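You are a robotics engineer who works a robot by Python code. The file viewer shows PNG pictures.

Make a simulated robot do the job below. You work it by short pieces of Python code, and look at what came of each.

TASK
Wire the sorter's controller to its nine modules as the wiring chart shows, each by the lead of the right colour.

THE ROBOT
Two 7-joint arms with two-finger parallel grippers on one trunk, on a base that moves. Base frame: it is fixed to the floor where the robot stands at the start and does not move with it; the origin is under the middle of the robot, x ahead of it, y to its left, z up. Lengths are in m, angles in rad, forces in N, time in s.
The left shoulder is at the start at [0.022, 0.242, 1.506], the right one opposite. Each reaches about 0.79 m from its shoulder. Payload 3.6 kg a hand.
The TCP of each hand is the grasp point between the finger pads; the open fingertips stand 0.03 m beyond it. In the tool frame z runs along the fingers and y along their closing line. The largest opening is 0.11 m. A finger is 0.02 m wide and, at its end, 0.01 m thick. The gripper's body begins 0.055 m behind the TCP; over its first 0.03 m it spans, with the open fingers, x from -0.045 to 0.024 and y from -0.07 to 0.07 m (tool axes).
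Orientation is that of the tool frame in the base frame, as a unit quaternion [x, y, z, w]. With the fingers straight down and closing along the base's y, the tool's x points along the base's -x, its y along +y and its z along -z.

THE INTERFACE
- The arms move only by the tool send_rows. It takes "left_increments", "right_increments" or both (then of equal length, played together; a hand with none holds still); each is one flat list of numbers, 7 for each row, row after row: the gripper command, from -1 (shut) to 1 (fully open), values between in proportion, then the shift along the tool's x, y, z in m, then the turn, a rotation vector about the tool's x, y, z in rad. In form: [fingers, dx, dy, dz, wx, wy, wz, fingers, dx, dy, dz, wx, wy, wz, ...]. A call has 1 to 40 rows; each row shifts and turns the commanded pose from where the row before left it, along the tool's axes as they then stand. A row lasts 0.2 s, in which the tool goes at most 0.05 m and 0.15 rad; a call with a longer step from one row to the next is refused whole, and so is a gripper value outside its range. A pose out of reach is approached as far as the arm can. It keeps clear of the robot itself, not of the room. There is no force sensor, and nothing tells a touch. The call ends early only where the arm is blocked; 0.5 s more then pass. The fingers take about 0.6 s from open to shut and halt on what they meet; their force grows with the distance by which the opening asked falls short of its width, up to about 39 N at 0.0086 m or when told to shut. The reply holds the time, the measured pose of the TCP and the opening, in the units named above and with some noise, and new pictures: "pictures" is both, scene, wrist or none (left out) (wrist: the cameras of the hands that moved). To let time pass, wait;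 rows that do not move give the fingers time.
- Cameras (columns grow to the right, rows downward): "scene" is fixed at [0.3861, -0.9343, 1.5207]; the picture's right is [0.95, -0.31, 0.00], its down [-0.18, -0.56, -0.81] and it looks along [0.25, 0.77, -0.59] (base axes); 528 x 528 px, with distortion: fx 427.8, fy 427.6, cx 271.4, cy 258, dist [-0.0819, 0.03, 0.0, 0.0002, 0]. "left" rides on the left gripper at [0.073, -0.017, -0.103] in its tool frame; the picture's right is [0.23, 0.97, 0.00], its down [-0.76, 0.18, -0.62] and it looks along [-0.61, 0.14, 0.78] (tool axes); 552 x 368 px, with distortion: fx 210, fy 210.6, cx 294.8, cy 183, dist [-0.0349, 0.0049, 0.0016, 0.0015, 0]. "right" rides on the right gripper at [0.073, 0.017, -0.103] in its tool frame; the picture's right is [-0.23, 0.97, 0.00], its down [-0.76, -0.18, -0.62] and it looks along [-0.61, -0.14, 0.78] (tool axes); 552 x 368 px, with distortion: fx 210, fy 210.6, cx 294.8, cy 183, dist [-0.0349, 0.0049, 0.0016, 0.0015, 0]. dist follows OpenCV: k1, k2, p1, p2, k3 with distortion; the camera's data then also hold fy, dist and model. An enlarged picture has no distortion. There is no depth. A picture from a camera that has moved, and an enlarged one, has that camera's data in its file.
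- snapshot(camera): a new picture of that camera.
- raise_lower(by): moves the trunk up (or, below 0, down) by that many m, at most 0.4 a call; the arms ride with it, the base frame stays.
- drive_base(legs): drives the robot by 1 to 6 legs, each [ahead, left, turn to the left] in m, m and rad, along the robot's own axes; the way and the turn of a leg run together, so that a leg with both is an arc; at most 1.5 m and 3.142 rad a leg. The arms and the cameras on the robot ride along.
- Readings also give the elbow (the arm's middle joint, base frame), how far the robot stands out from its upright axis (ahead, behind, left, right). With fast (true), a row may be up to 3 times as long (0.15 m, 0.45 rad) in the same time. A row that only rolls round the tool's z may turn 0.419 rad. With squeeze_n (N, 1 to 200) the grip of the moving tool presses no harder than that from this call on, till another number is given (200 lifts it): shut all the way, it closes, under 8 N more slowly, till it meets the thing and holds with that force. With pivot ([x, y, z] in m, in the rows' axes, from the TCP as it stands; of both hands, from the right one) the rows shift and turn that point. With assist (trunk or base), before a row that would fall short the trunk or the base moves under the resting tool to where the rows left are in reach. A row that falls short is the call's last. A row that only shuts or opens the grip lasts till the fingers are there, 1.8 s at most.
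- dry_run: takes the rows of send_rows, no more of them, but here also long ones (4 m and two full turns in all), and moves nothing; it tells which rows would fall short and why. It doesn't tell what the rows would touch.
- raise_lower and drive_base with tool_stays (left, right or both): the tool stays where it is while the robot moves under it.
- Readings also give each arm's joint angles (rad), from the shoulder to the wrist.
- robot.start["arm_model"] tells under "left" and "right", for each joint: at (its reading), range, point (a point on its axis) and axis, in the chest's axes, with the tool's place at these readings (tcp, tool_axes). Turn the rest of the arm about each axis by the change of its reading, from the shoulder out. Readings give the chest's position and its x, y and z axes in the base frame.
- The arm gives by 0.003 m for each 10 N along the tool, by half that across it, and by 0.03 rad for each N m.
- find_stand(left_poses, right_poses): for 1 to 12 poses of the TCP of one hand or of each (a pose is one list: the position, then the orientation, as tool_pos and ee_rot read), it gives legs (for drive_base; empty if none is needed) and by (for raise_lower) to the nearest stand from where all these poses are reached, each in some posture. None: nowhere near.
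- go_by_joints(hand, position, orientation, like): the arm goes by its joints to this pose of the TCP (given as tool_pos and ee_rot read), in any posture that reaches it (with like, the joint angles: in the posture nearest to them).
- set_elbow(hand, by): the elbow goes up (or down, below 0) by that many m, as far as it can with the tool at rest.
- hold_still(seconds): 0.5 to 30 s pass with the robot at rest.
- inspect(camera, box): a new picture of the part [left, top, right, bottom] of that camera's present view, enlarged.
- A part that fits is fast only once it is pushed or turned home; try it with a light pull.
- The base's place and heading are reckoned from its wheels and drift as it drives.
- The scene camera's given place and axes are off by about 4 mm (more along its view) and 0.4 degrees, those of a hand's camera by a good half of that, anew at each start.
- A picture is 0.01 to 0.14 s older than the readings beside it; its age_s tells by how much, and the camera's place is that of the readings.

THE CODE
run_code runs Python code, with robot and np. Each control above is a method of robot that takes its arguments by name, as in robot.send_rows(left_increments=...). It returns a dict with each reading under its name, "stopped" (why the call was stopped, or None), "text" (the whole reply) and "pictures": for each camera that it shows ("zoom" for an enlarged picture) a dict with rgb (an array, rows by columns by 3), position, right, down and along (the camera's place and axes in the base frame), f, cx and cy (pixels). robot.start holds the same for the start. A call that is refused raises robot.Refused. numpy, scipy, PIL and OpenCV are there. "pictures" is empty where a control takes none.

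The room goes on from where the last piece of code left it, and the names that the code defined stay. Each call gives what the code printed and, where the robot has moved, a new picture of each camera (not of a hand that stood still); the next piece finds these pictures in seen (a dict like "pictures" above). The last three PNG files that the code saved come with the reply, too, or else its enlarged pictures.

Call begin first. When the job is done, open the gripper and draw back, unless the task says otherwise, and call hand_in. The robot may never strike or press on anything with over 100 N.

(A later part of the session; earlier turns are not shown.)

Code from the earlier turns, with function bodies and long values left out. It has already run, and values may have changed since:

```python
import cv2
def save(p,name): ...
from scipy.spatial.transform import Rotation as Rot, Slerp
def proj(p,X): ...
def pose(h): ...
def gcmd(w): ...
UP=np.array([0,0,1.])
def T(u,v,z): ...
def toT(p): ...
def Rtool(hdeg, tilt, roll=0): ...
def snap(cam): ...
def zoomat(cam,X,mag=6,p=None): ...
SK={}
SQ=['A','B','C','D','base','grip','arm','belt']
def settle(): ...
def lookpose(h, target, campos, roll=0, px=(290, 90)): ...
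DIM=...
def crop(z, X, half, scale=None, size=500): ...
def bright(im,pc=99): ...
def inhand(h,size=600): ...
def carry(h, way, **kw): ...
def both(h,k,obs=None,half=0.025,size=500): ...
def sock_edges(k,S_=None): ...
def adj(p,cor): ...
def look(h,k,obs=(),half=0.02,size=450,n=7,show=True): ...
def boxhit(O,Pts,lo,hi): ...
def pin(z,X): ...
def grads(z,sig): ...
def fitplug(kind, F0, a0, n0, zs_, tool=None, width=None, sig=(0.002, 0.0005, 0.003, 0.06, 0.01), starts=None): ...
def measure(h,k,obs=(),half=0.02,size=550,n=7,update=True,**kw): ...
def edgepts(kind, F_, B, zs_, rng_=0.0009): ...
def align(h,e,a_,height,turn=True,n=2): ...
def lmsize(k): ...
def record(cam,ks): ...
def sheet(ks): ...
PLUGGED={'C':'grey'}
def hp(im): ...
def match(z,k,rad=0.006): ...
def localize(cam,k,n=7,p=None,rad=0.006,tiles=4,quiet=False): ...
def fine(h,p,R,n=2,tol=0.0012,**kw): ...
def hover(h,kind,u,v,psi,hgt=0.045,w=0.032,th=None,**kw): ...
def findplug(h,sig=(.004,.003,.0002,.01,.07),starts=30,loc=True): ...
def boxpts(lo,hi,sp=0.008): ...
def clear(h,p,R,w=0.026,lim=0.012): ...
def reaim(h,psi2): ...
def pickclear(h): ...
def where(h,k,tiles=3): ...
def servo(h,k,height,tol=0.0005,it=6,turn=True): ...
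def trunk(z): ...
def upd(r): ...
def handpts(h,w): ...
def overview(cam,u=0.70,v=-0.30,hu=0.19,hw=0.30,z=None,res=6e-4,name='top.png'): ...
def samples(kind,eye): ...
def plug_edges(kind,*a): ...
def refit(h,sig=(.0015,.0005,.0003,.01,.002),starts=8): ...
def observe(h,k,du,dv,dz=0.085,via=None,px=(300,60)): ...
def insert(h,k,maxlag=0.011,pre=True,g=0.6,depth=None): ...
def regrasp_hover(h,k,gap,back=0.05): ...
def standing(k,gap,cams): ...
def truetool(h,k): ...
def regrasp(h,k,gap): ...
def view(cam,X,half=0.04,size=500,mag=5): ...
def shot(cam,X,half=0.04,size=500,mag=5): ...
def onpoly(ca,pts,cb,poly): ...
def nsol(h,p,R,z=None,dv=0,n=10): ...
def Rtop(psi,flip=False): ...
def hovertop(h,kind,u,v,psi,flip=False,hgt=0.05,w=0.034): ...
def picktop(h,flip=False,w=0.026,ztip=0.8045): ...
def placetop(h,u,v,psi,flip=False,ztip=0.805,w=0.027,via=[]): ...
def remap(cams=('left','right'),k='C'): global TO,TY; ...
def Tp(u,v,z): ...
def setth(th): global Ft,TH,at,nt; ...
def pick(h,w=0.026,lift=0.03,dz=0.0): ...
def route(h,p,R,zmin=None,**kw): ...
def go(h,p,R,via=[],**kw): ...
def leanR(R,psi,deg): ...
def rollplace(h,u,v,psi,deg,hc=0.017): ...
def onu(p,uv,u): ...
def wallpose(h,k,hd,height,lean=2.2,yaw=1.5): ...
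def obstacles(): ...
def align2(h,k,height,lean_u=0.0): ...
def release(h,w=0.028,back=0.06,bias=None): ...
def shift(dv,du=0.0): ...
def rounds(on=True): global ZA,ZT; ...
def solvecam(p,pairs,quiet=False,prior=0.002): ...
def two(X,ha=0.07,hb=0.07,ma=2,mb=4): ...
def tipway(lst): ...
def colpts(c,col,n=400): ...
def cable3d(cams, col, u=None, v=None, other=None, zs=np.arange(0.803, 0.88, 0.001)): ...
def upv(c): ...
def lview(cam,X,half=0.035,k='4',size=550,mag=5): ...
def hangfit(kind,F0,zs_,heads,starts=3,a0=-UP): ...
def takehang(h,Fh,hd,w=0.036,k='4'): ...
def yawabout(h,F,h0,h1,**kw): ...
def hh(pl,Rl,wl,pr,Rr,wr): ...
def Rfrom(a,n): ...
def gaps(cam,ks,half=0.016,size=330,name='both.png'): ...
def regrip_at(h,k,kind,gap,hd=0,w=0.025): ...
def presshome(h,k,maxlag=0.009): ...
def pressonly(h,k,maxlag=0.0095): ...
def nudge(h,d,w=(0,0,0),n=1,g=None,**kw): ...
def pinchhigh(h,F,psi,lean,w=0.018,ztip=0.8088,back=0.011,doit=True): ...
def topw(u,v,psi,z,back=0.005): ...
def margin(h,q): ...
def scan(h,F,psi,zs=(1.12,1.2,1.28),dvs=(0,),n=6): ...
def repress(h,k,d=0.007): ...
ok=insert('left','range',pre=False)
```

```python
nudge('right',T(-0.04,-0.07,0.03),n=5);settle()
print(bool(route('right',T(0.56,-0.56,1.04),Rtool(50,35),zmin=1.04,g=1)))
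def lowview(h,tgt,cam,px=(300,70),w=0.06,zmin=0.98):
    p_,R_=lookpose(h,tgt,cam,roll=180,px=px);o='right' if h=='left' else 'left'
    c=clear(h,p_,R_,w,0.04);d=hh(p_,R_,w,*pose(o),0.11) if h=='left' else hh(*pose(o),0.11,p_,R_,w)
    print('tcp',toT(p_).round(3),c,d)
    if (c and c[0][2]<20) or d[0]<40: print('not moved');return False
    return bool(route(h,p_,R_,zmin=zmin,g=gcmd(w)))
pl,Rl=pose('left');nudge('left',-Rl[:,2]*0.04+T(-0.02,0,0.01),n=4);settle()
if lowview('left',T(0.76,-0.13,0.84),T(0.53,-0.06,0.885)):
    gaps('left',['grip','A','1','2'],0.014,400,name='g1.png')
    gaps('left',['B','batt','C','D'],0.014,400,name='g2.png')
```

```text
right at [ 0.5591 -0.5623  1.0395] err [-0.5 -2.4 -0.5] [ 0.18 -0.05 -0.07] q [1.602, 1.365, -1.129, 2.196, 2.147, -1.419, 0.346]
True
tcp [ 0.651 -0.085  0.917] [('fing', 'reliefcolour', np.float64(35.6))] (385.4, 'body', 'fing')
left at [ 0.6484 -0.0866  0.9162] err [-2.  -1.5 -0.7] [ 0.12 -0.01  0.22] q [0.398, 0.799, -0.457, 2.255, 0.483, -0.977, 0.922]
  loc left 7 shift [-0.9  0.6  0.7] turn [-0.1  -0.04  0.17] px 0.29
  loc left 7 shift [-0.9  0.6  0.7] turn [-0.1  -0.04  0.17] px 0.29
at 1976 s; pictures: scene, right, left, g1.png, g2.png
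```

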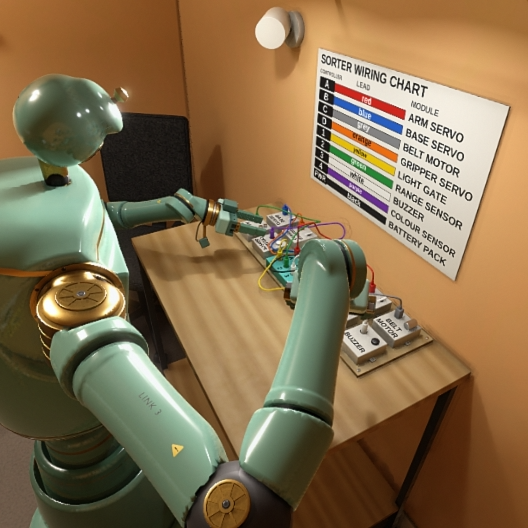

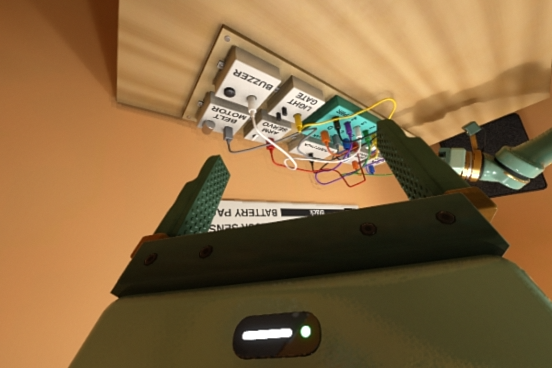

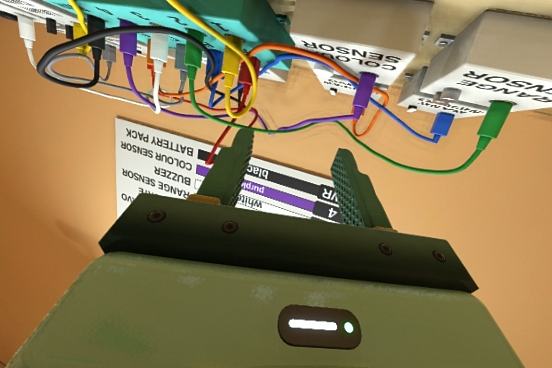

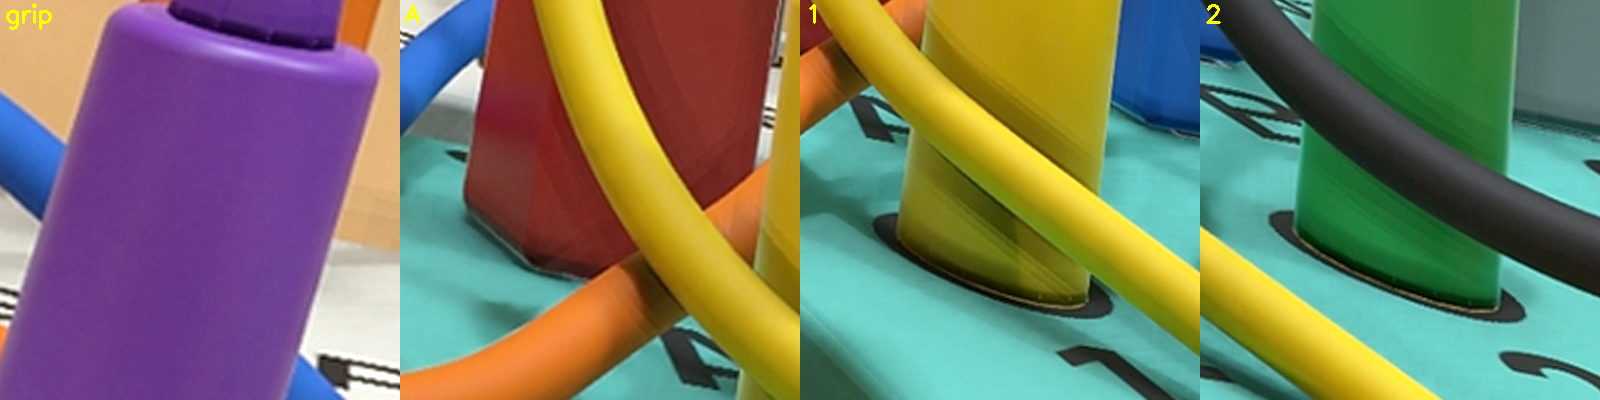

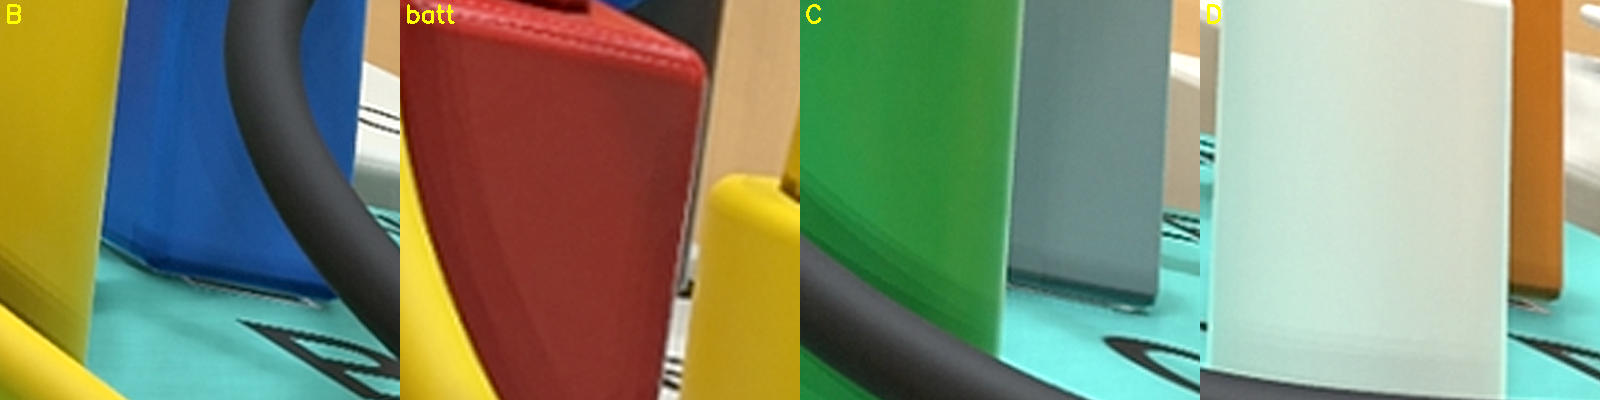

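```python
nudge('left',T(-0.045,0.01,0.0),n=4);settle()
if lowview('left',T(0.75,-0.225,0.84),T(0.50,-0.215,0.90),zmin=0.94):
    gaps('left',['A','B','C','D'],0.014,400,name='g1.png')
    gaps('left',['grip','batt','3','4'],0.014,400,name='g2.png')
    gaps('left',['PWR','light','arm','2'],0.014,400,name='g3.png')
```

```text
tcp [ 0.625 -0.209  0.926] [] (244.1, 'body', 'fing')
left at [ 0.6254 -0.2086  0.9239] err [ 0.6  0.7 -1.8] [ 0.29 -0.12 -0.01] q [0.492, 0.222, -0.723, 2.244, 0.14, -1.665, 1.19]
  loc left 10 shift [-0.3  0.7 -0.8] turn [-0.07 -0.07  0.24] px 0.27
  loc left 10 shift [-0.3  0.7 -0.8] turn [-0.07 -0.07  0.24] px 0.27
  loc left 10 shift [-0.3  0.7 -0.8] turn [-0.07 -0.07  0.24] px 0.27
at 1980 s; pictures: scene, left, g1.png, g2.png, g3.png
```

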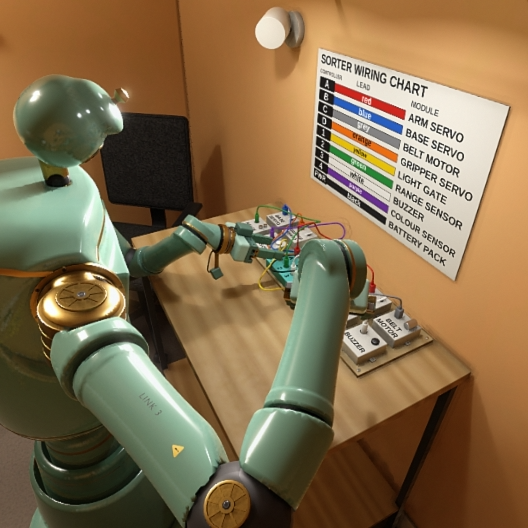

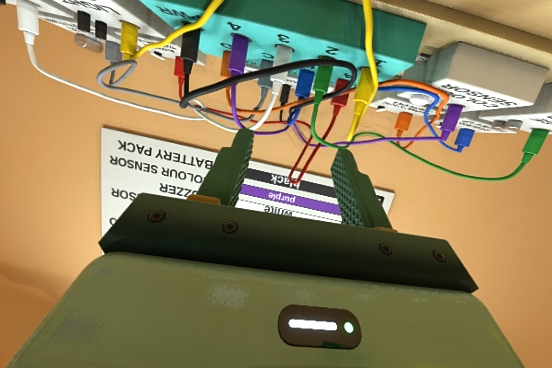

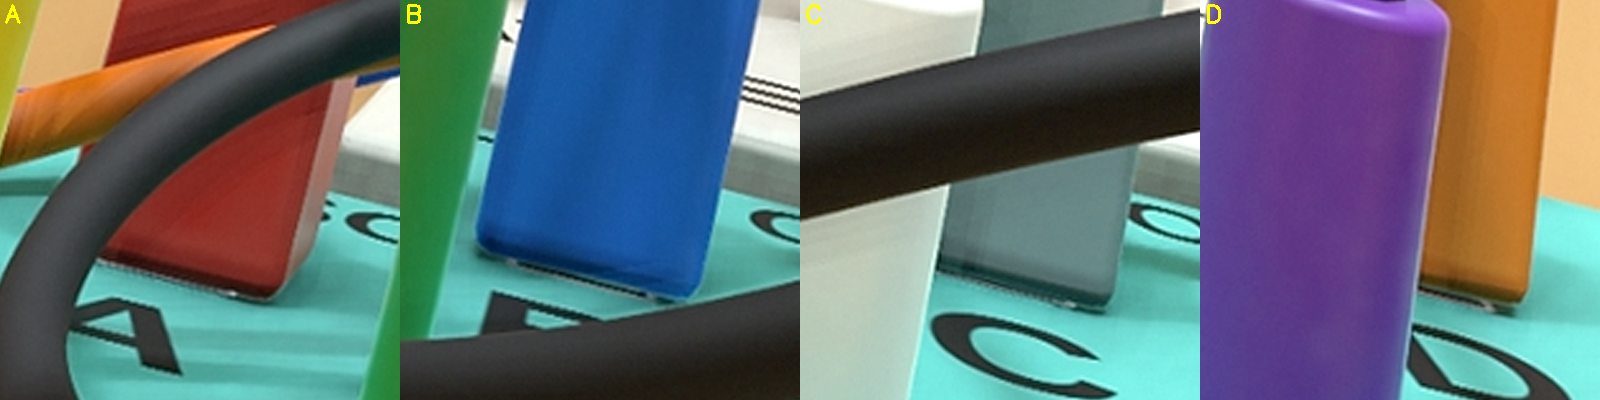

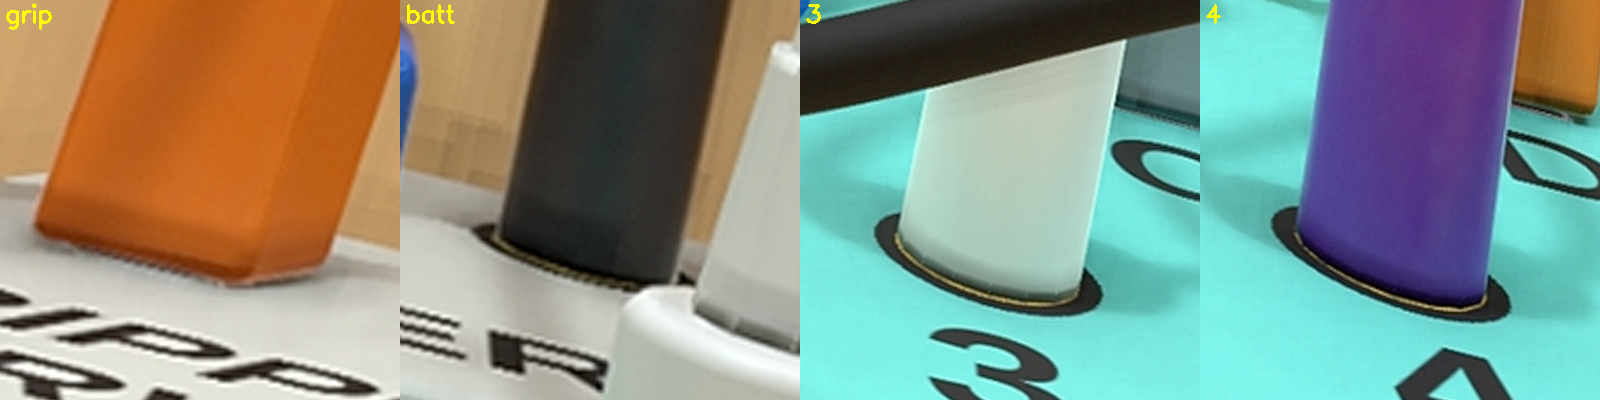

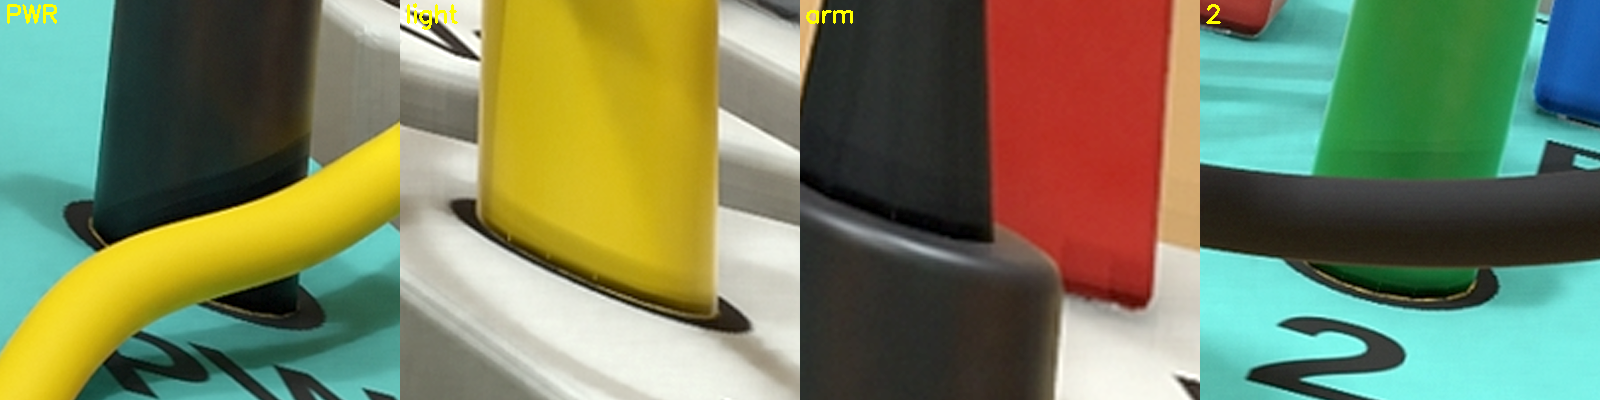

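```python
print(DIM)
def gapmarks(cam,ks,half=0.010,size=500,name='g1.png',n=14):
    cor=localize(cam,ks[len(ks)//2],n);out=[]
    for k in ks:
        X=SK[k]+UP*0.002
        c=upv(crop(adj(zoomat(cam,X,6),cor),X,half,size=size));im=bright(c['rgb']).copy();im2=im.copy()
        kind=[q for q in DIM if q not in('jack','barrel')][0]
        for g,col in((0,(255,255,0)),(0.001,(255,0,255))):
            a=proj(c,np.array([SK[k]+T(-0.0045,y,g) for y in np.linspace(-0.009,0.009,19)]))
            for x,y in a: cv2.circle(im2,(int(round(x)),int(round(y))),1,col,-1)
        cv2.putText(im,k,(5,22),0,0.8,(255,255,0),2);out.append(np.vstack([im[size//3:],im2[size//3:]]))
    save(np.hstack(out),name)
gapmarks('left',['A','B','C','D'],size=450)
```

```text
{'sq': {'L': 0.026, 'W': 0.0133, 'H': 0.016, 'l': 0.0132, 'w': 0.012, 'h': 0.0085}, 'jack': {'L': 0.026, 'D': 0.0132, 'l': 0.014, 'd': 0.0035}, 'bar': {'L': 0.026, 'D': 0.0134, 'l': 0.01, 'd': 0.0051}, 'sq2': {'L': 0.026, 'W': 0.016, 'H': 0.0133, 'l': 0.0132, 'w': 0.0085, 'h': 0.012}}
  loc left 10 shift [-0.3  0.7 -0.8] turn [-0.07 -0.07  0.24] px 0.27
at 1980 s; pictures: g1.png
```

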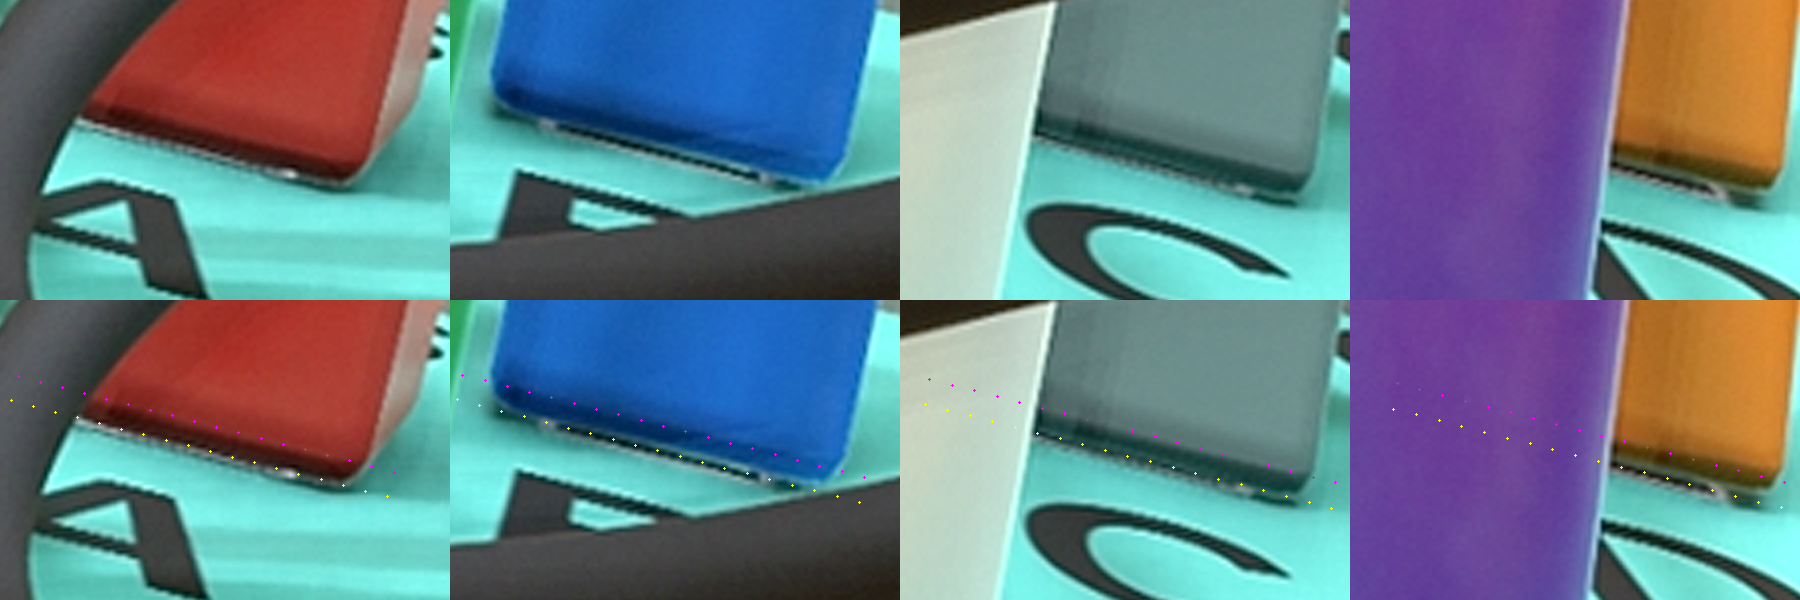

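```python
VW={k:[] for k in SQ}
def store(cam,ks,ref='C',n=14):
    cor=localize(cam,ref,n)
    for k in ks:
        X=SK[k]+UP*0.014;VW[k].append(upv(crop(adj(zoomat(cam,X,6),cor),X,0.022,size=440)))
print(SQ)
store('left',['A','B','C','D'])
nudge('left',T(-0.02,0.03,0.03),n=3);settle()
lowview('left',T(0.75,-0.22,0.84),T(0.56,0.0,0.98),zmin=0.98)
store('left',['A','B','C','D'])
if lowview('right',T(0.77,-0.38,0.84),T(0.52,-0.46,0.90),zmin=1.0):
    gaps('right',['arm','belt','light','buzz'],0.014,400,name='g1.png')
    gaps('right',['B','C','D','PWR'],0.014,400,name='g2.png')
    store('right',['A','B','C','D'],'D')
    save(np.vstack([np.hstack([bright(v['rgb']) for v in (VW[k][i] for k in 'ABCD')]) for i in range(3)]),'g3.png')
```

```text
['A', 'B', 'C', 'D', 'base', 'grip', 'arm', 'belt']
  loc left 10 shift [-0.3  0.7 -0.8] turn [-0.07 -0.07  0.24] px 0.27
tcp [ 0.651 -0.089  0.979] [] (384.5, 'fing', 'fing')
left at [ 0.6493 -0.0884  0.9772] err [-1.8  0.4 -1.6] [-0.02  0.01  0.05] q [0.682, 0.674, -0.176, 2.047, 1.714, -1.606, 0.246]
  loc left 8 shift [-1.5  1.2 -0.7] turn [-0.07 -0.01  0.15] px 0.2
tcp [ 0.643 -0.437  0.926] [] (242.1, 'fing', 'fing')
right at [ 0.6413 -0.4346  0.9279] err [-1.6  2.   1.9] [0.18 0.06 0.18] q [1.121, 0.902, -1.285, 2.255, 0.396, -1.185, 1.555]
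  loc right 10 shift [0.5 0.2 0.5] turn [ 0.01 -0.12  0.06] px 0.26
  loc right 11 shift [0.5 0.2 0.5] turn [ 0.01 -0.11  0.06] px 0.27
  loc right 10 shift [0.5 0.1 0.5] turn [ 0.02 -0.11  0.07] px 0.27
at 1989 s; pictures: scene, right, left, g1.png, g2.png, g3.png
```

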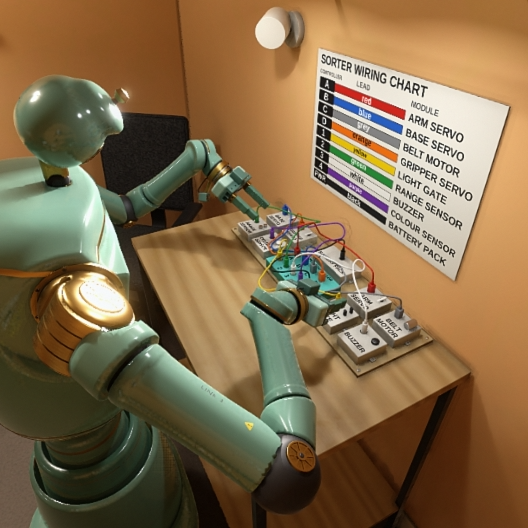

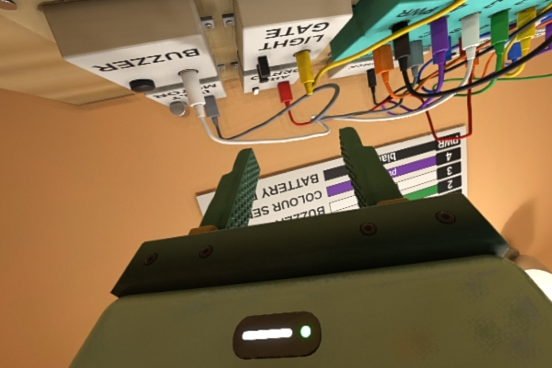

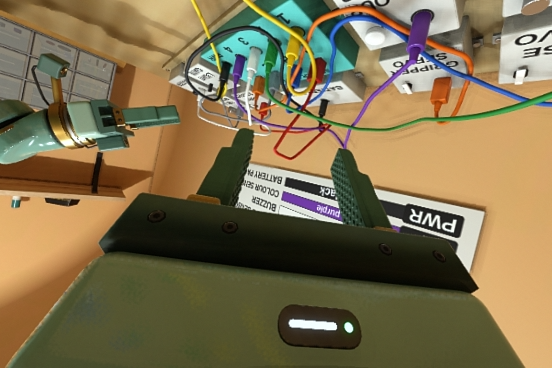

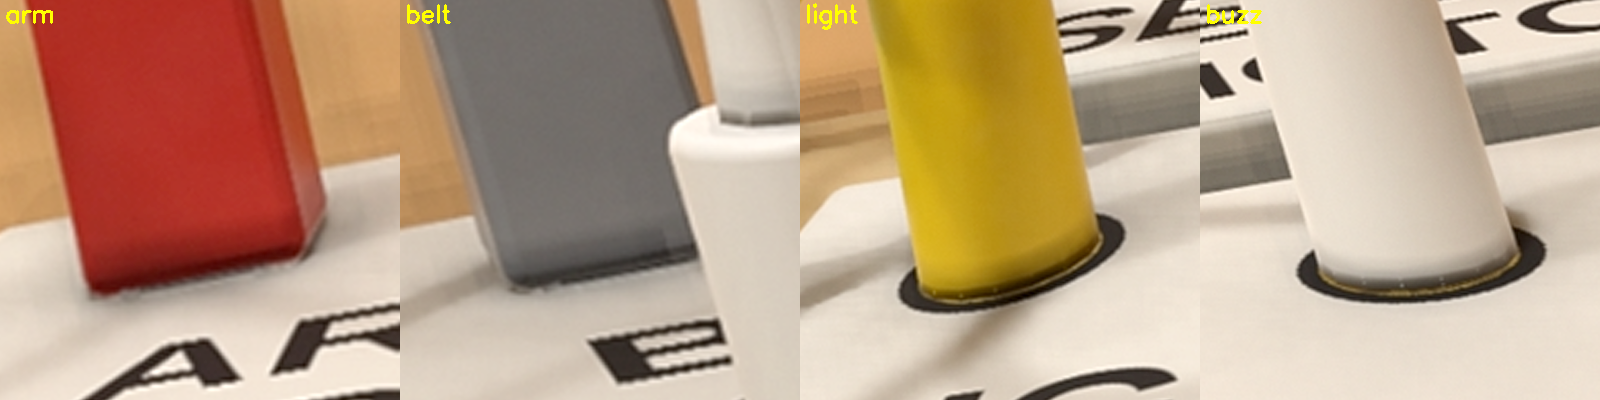

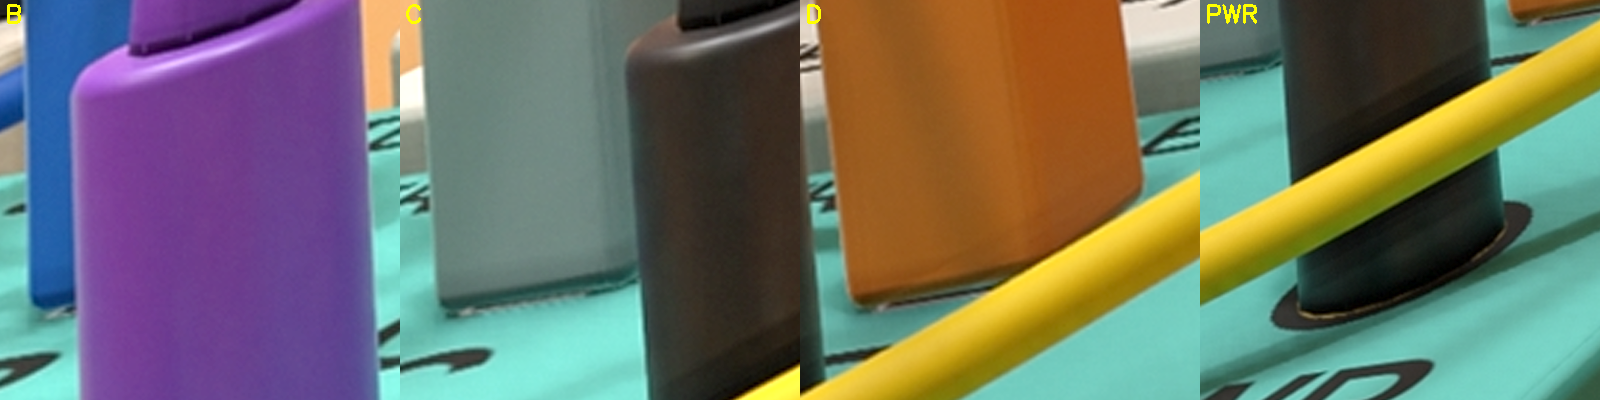

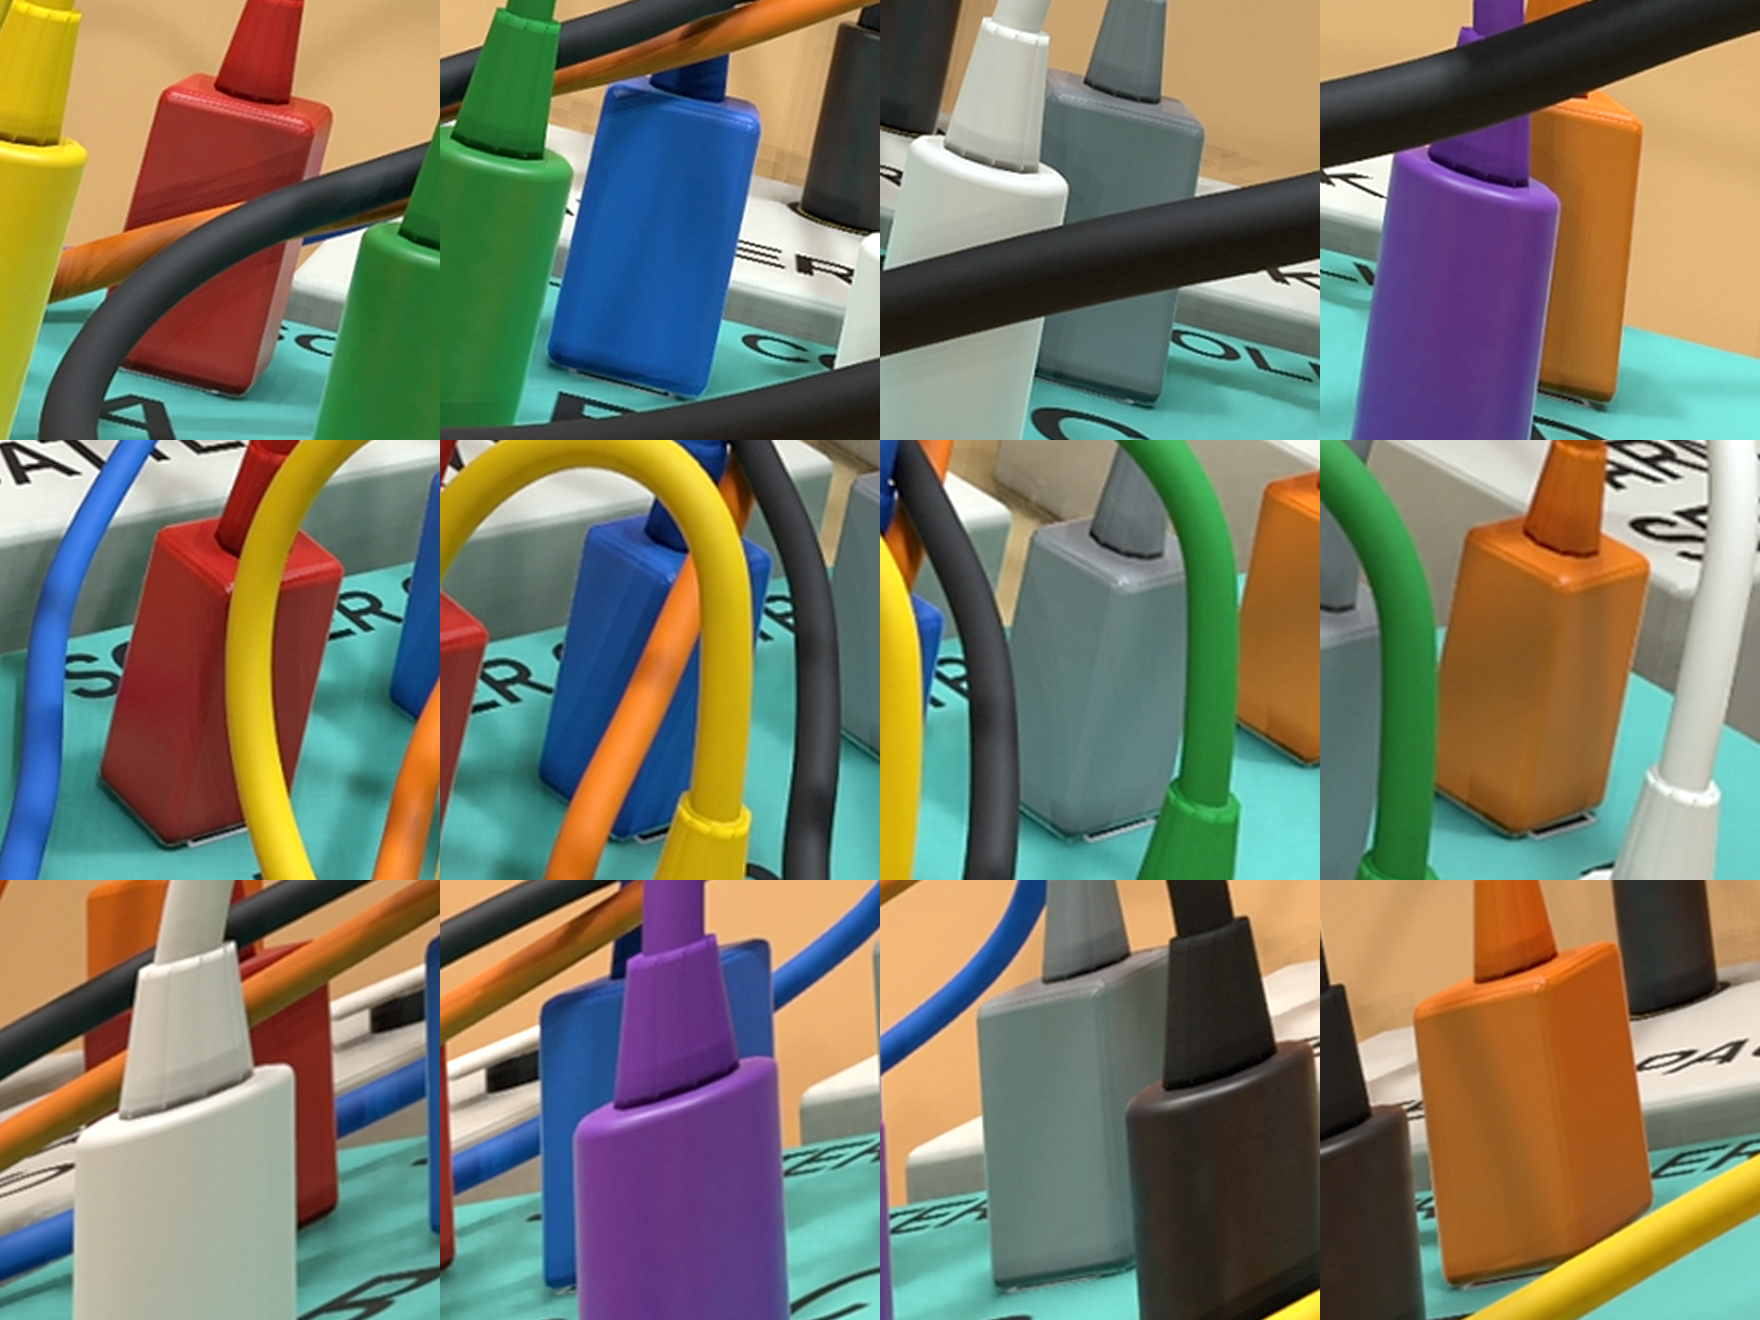

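```python
ims=[]
for k in 'ABCD':
    F_,a_,n_,im=fitplug('sq2',SK[k]+UP*0.0004,-UP,T(-1,0,0),VW[k],sig=(.001,.0006,.0006,.03,.03),starts=10)
    print(k,'face centre - socket',(toT(F_-SK[k])*1000).round(2),'top',(toT(F_-a_*0.026-SK[k])*1000).round(2),'axis',toT(a_).round(3));ims.append(im)
save(np.vstack(ims),'g3.png')
```

```text
  fit 0.347 [-0.07  0.02  1.04] [-1.7 -0.6]
  fit 0.346 [-0.08 -0.01  0.87] [-2.  -0.7]
  fit 0.346 [-0.06  0.03  1.07] [-1.6 -0.5]
A face centre - socket [-1.04 -0.02  0.47] top [-1.81 -0.28 26.46] axis [ 0.03  0.01 -1.  ]
  fit 0.425 [0.04 0.08 0.41] [0.4 0.4]
  fit 0.425 [0.1  0.1  0.51] [0.7 0.5]
  fit 0.425 [0.09 0.1  0.53] [0.7 0.5]
B face centre - socket [-0.41 -0.08  0.36] top [-0.23  0.09 26.36] axis [-0.007 -0.006 -1.   ]
  fit 0.288 [-0.67 -0.11 -0.33] [0.3 0. ]
  fit 0.287 [-0.65  0.04 -0.33] [0.1 0.1]
  fit 0.275 [ 0.52 -0.07 -0.15] [1.5 0.5]
C face centre - socket [0.33 0.11 1.07] top [ 0.47  0.13 27.07] axis [-0.005 -0.001 -1.   ]
  fit 0.364 [-0.39 -0.1  -0.51] [-0.2  2.2]
  fit 0.359 [-0.26 -0.22 -0.38] [0.2 2.3]
  fit 0.358 [-0.37 -0.26 -0.33] [0.  1.9]
D face centre - socket [0.51 0.1  0.79] top [ 0.41  1.1  26.77] axis [ 0.004 -0.039 -0.999]
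at 1989 s; pictures: g3.png
```

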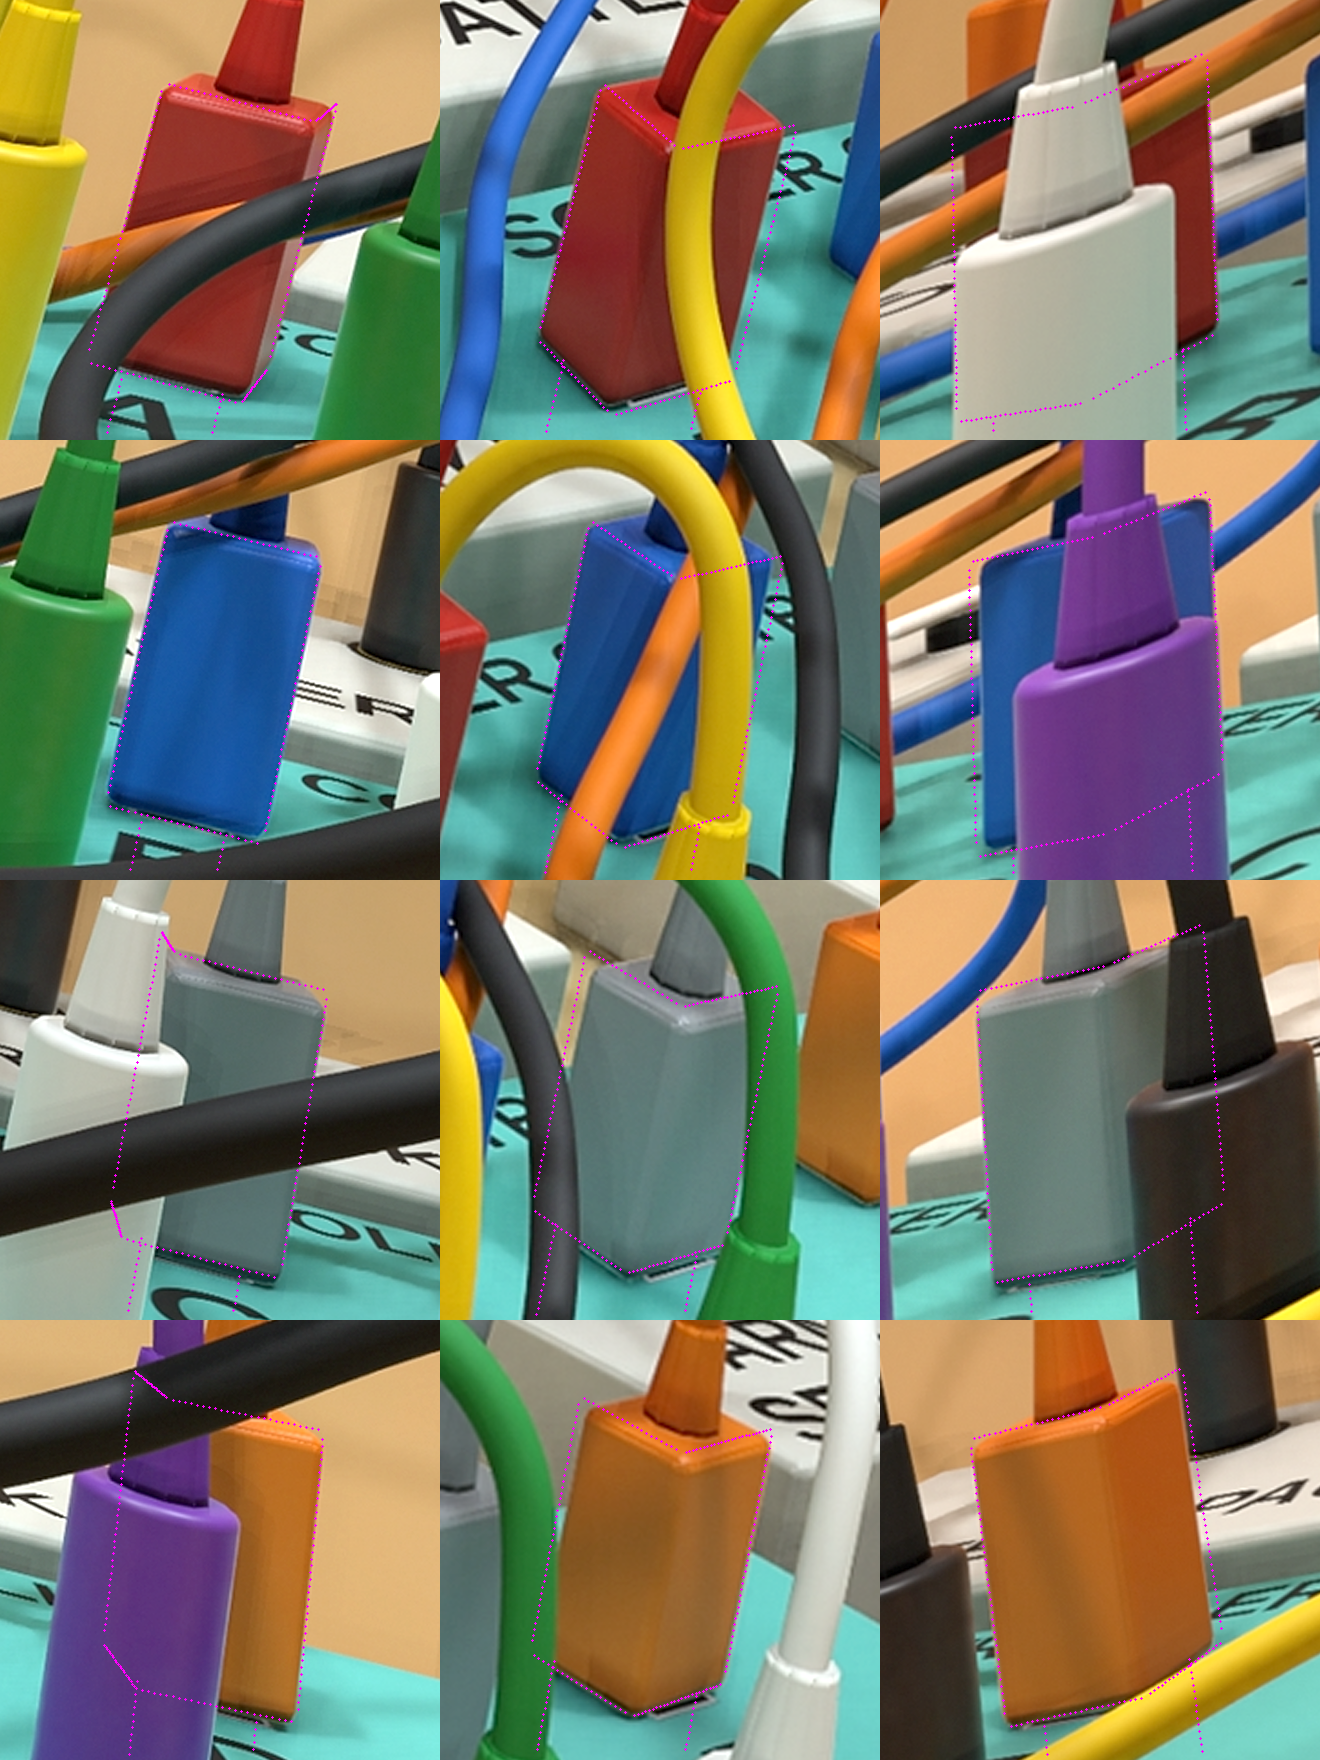

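```python
from scipy.spatial import ConvexHull
sph=np.array([[np.cos(a)*np.cos(b),np.sin(a)*np.cos(b),np.sin(b)] for a in np.linspace(0,2*np.pi,20,endpoint=False) for b in np.linspace(-np.pi/2,np.pi/2,11)])
def silh(c,k,x,dims=(6.6,7.9,13.0),r=1.2,n=240):
    R=Rot.from_rotvec(np.radians(x[3:6])).as_matrix()
    C=np.array([[a*(dims[0]-r),b*(dims[1]-r),dims[2]+c_*(dims[2]-r)] for a in(1,-1) for b in(1,-1) for c_ in(1,-1)])
    P=(C[:,None]+sph[None]*r).reshape(-1,3);zl=P[:,2].copy();P=(P@R.T+x[:3])/1000
    B=np.array([T(1,0,0),T(0,1,0),UP]);uv=pin(c,SK[k]+P@B);h=ConvexHull(uv).vertices;Q=uv[np.r_[h,h[0]]];Z=zl[np.r_[h,h[0]]]
    s=np.r_[0,np.cumsum(np.linalg.norm(np.diff(Q,axis=0),axis=1))];t=np.linspace(0,s[-1],n,endpoint=False)
    f=lambda t:np.c_[np.interp(t,s,Q[:,0],period=s[-1]),np.interp(t,s,Q[:,1],period=s[-1])]
    p=f(t);tg=f(t+1.5)-f(t-1.5);tg/=np.linalg.norm(tg,axis=1)[:,None];nr=np.c_[tg[:,1],-tg[:,0]]
    if np.mean(np.sum(nr*(p-p.mean(0)),1))<0: nr=-nr
    return p,nr,np.interp(t,s,Z)
def chroma(a): a=a.astype(float)+3;return a/a.sum(-1,keepdims=True)
def isplug(col,a):
    hsv=cv2.cvtColor(np.clip(a,0,255).astype(np.uint8)[None],cv2.COLOR_RGB2HSV)[0].astype(float);H,S,V=hsv.T
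    if col=='red': return ((H<7)|(H>172))&(S>120)
    if col=='blue': return (H>100)&(H<118)&(S>140)
    if col=='orange': return (H>8)&(H<20)&(S>170)
    if col=='grey': return (S<75)&(V>70)&(V<175)
def edgepts(c,k,x,rng=8,**kw):
    p,nr,z=silh(c,k,x,**kw);im=cv2.GaussianBlur(bright(c['rgb']).astype(np.float32),(0,0),0.8);ts=np.arange(-rng-8,rng+8.01,0.5)
    M=(p[:,None]+nr[:,None]*ts[None,:,None]).astype(np.float32);pr=cv2.remap(im,M,None,cv2.INTER_LINEAR);out=[]
    for i in range(len(p)):
        if z[i]<2.0: continue
        g=np.linalg.norm(pr[i,2:]-pr[i,:-2],axis=1);tt=ts[1:-1];g=g*(abs(tt)<=rng);j=g.argmax()
        if g[j]<14 or abs(tt[j])>=rng-0.1: continue
        a=pr[i,j+1-12:j+1-5];b=pr[i,j+1+7:j+1+13]
        if isplug(PLUGGED[k],a).all() and not isplug(PLUGGED[k],b).any():
            w=np.maximum(g[max(0,j-4):j+5]-g[j]*0.5,0);out.append(p[i]+nr[i]*np.sum(w*tt[max(0,j-4):j+5])/w.sum())
    return np.array(out).reshape(-1,2)
from scipy.optimize import least_squares
def fitseat(k,views,**kw):
    x=np.array([0,0,0.4,0,0,0.])
    for rng in(8,5,4):
        E=[edgepts(c,k,x,rng,**kw) for c in views]
        def res(x):
            o=[]
            for c,e in zip(views,E):
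                if not len(e): continue
                p,nr,z=silh(c,k,x,n=600,**kw);j=np.argmin(((e[:,None]-p[None])**2).sum(2),1);o.append(np.sum((e-p[j])*nr[j],1))
            return np.r_[np.concatenate(o),x[:2]/0.5,x[3:]/2]
        s=least_squares(res,x,loss='soft_l1',f_scale=0.7,diff_step=None,x_scale=1,jac='3-point');x=s.x
    ims=[]
    for c,e in zip(views,E):
        im=bright(c['rgb']).copy()
        for q in silh(c,k,x,n=120,**kw)[0]: cv2.circle(im,tuple(np.round(q).astype(int).tolist()),1,(255,0,255),-1)
        for q in e: cv2.circle(im,tuple(np.round(q).astype(int).tolist()),1,(255,255,0),-1)
        ims.append(im)
    print(k,'shift u,v, gap',x[:3].round(2),'turn about u,v,z',x[3:].round(1),'n',[len(e) for e in E],'med px',np.median(abs(s.fun)).round(2))
    return x,np.hstack(ims)
ims=[fitseat(k,VW[k])[1] for k in 'ABCD']
save(np.vstack(ims),'g3.png')
```

```text
A shift u,v, gap [-0.7   0.28  0.02] turn about u,v,z [ 0.6 -0.2  2.5] n [51, 123, 24] med px 1.33
B shift u,v, gap [-0.11 -0.24 -0.26] turn about u,v,z [-0.3  0.8 -2.2] n [134, 78, 45] med px 0.52
C shift u,v, gap [ 0.24  0.2  -0.1 ] turn about u,v,z [ 0.8 -1.4 -0.3] n [36, 44, 63] med px 0.73
D shift u,v, gap [0.28 0.69 0.01] turn about u,v,z [-0.4 -0.8  5.4] n [60, 94, 110] med px 1.03
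at 1989 s; pictures: g3.png
```

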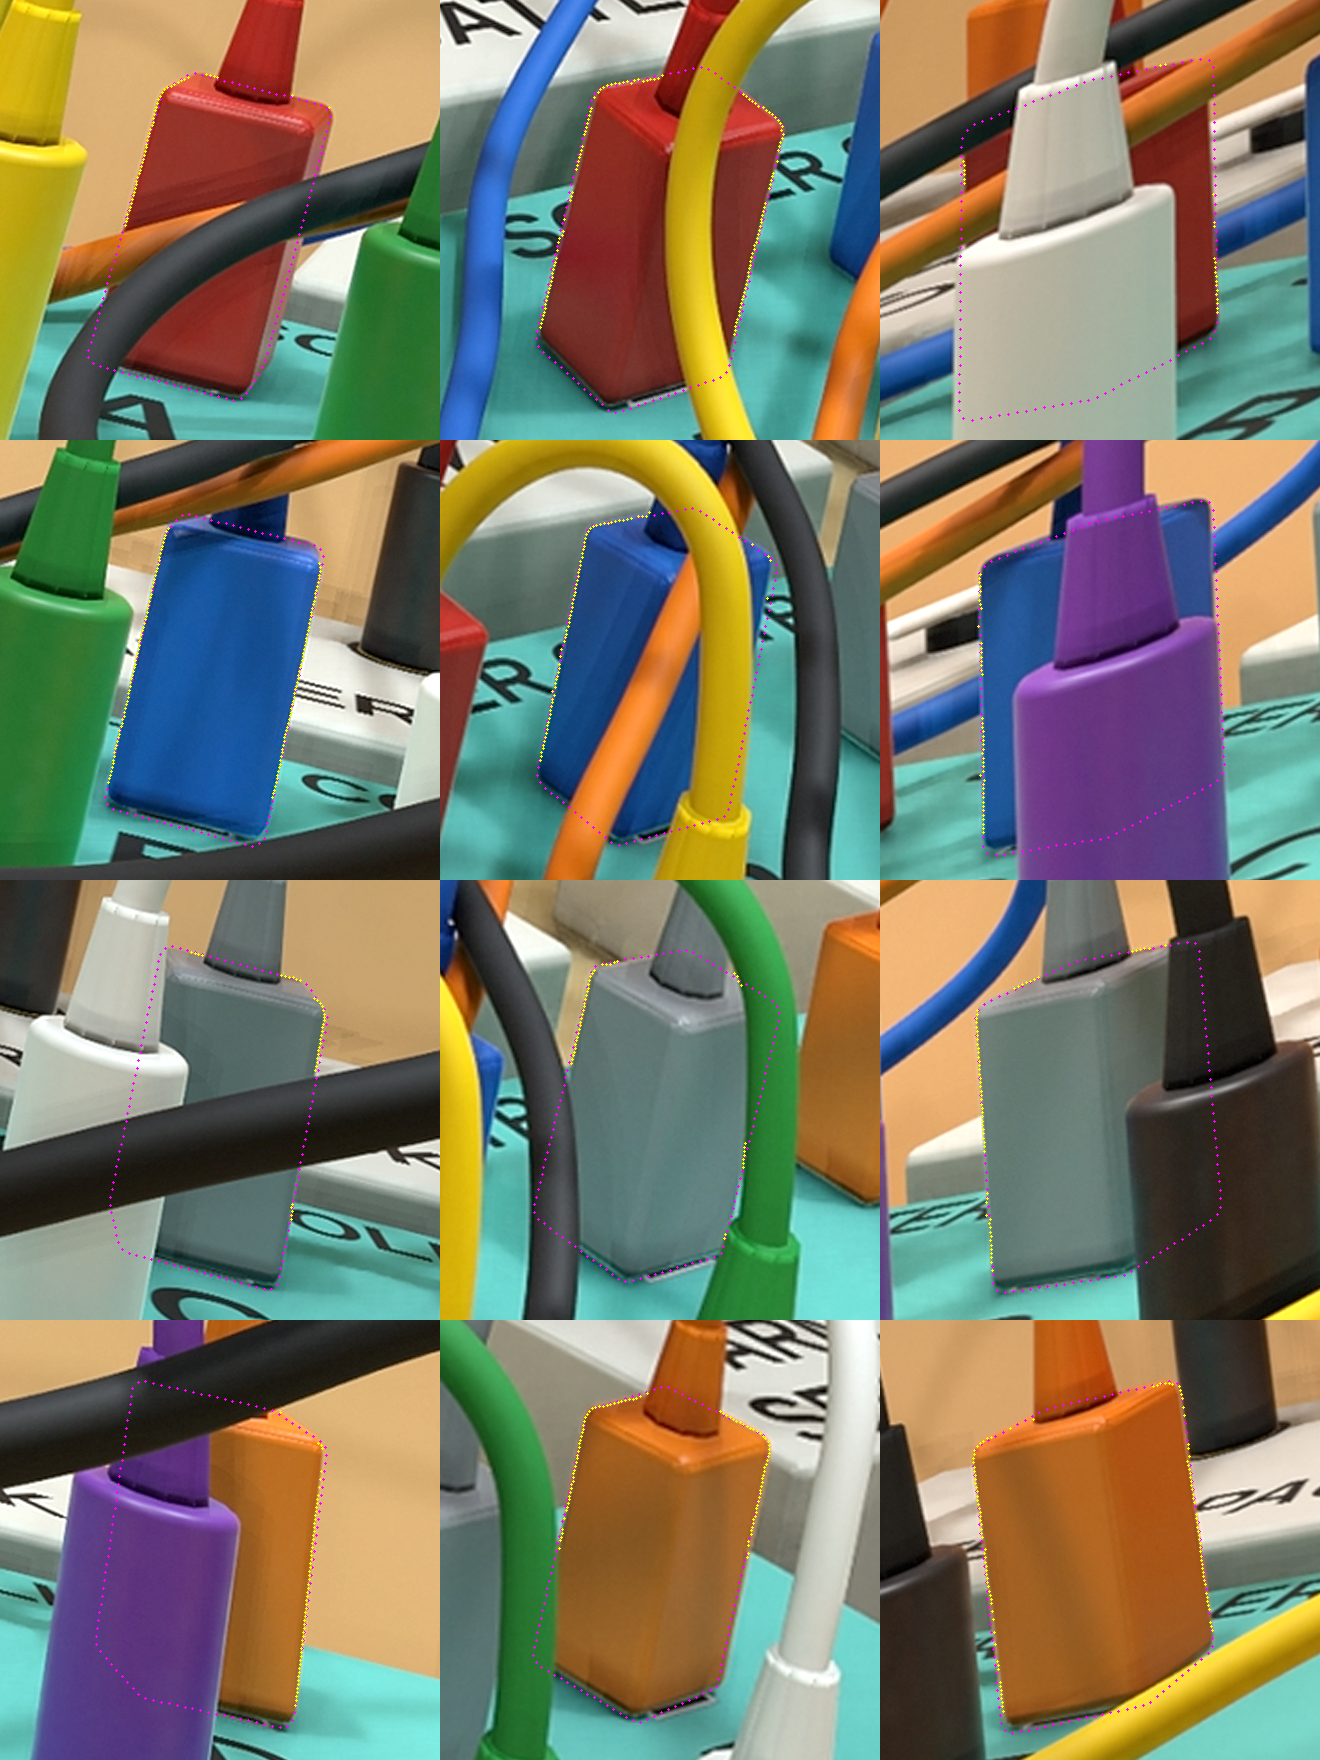

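```python
a=lview('right',SK['light']+UP*0.035,0.035,k='light',mag=4)
pr,Rr=pose('right');nudge('right',T(-0.05,-0.01,0.02),n=4);settle()
print(bool(route('right',T(0.52,-0.56,1.06),Rtool(40,35),zmin=1.0,g=1)))
b=lview('right',SK['light']+UP*0.035,0.035,k='light',mag=6)
save(np.hstack([bright(a['rgb']),bright(b['rgb'])]),'g1.png')
nudge('left',T(-0.06,0.04,0.04),n=5);settle()
if lowview('left',T(0.76,-0.22,0.85),T(0.50,-0.17,1.08),px=(300,75),w=0.11,zmin=1.05):
    save(np.ascontiguousarray(bright(zoomat('left',T(0.76,-0.24,0.85),2.4)['rgb'])[::-1,::-1]),'g2.png')
save(bright(zoomat('scene',T(0.886,-0.33,1.12),2.2)['rgb']),'g3.png')
```

```text
loc right 10 shift [0.5 0.2 0.5] turn [ 0.01 -0.12  0.06] px 0.26
NOT MOVED
  l short: row 1, 2, 3, 4 (row 1: joint 4 at its end (1 is at the shoulder); short by 0.007 m and 0.0 rad; another posture of the ar
  l short: row 1, 2, 3, 4, 5, 6, 7 (row 1: joint 4 at its end (1 is at the shoulder); short by 0.007 m and 0.0 rad; another posture 
  l short: row 1, 2, 3, 4, 5, 6, 7, 8, 9, 10, 11, 12, 13, 14, 15, 16, 17, 18, 19, 20, 21, 22, 23, 24, 25, 26, 27 (row 1: joint 4 at 
  l short: row 1, 2, 3, 4, 5, 6, 7, 8, 9, 10, 11, 12, 13, 14, 15, 16, 17, 18, 19, 20, 21, 22, 23, 24, 25, 26, 27, 28, 29 (row 1: joi
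False
  loc right 10 shift [1.  0.1 0.2] turn [-0.01 -0.1  -0.04] px 0.22
tcp [ 0.621 -0.183  1.043] [] (143.9, 'fing', 'fing')
left at [ 0.6201 -0.185   1.0432] err [-0.8 -2.3  0. ] [ 0.17 -0.2  -0.26] q [1.482, 0.59, -0.991, 2.189, 1.731, -2.203, 1.901]
at 1996 s; pictures: scene, right, left, g1.png, g2.png, g3.png
```

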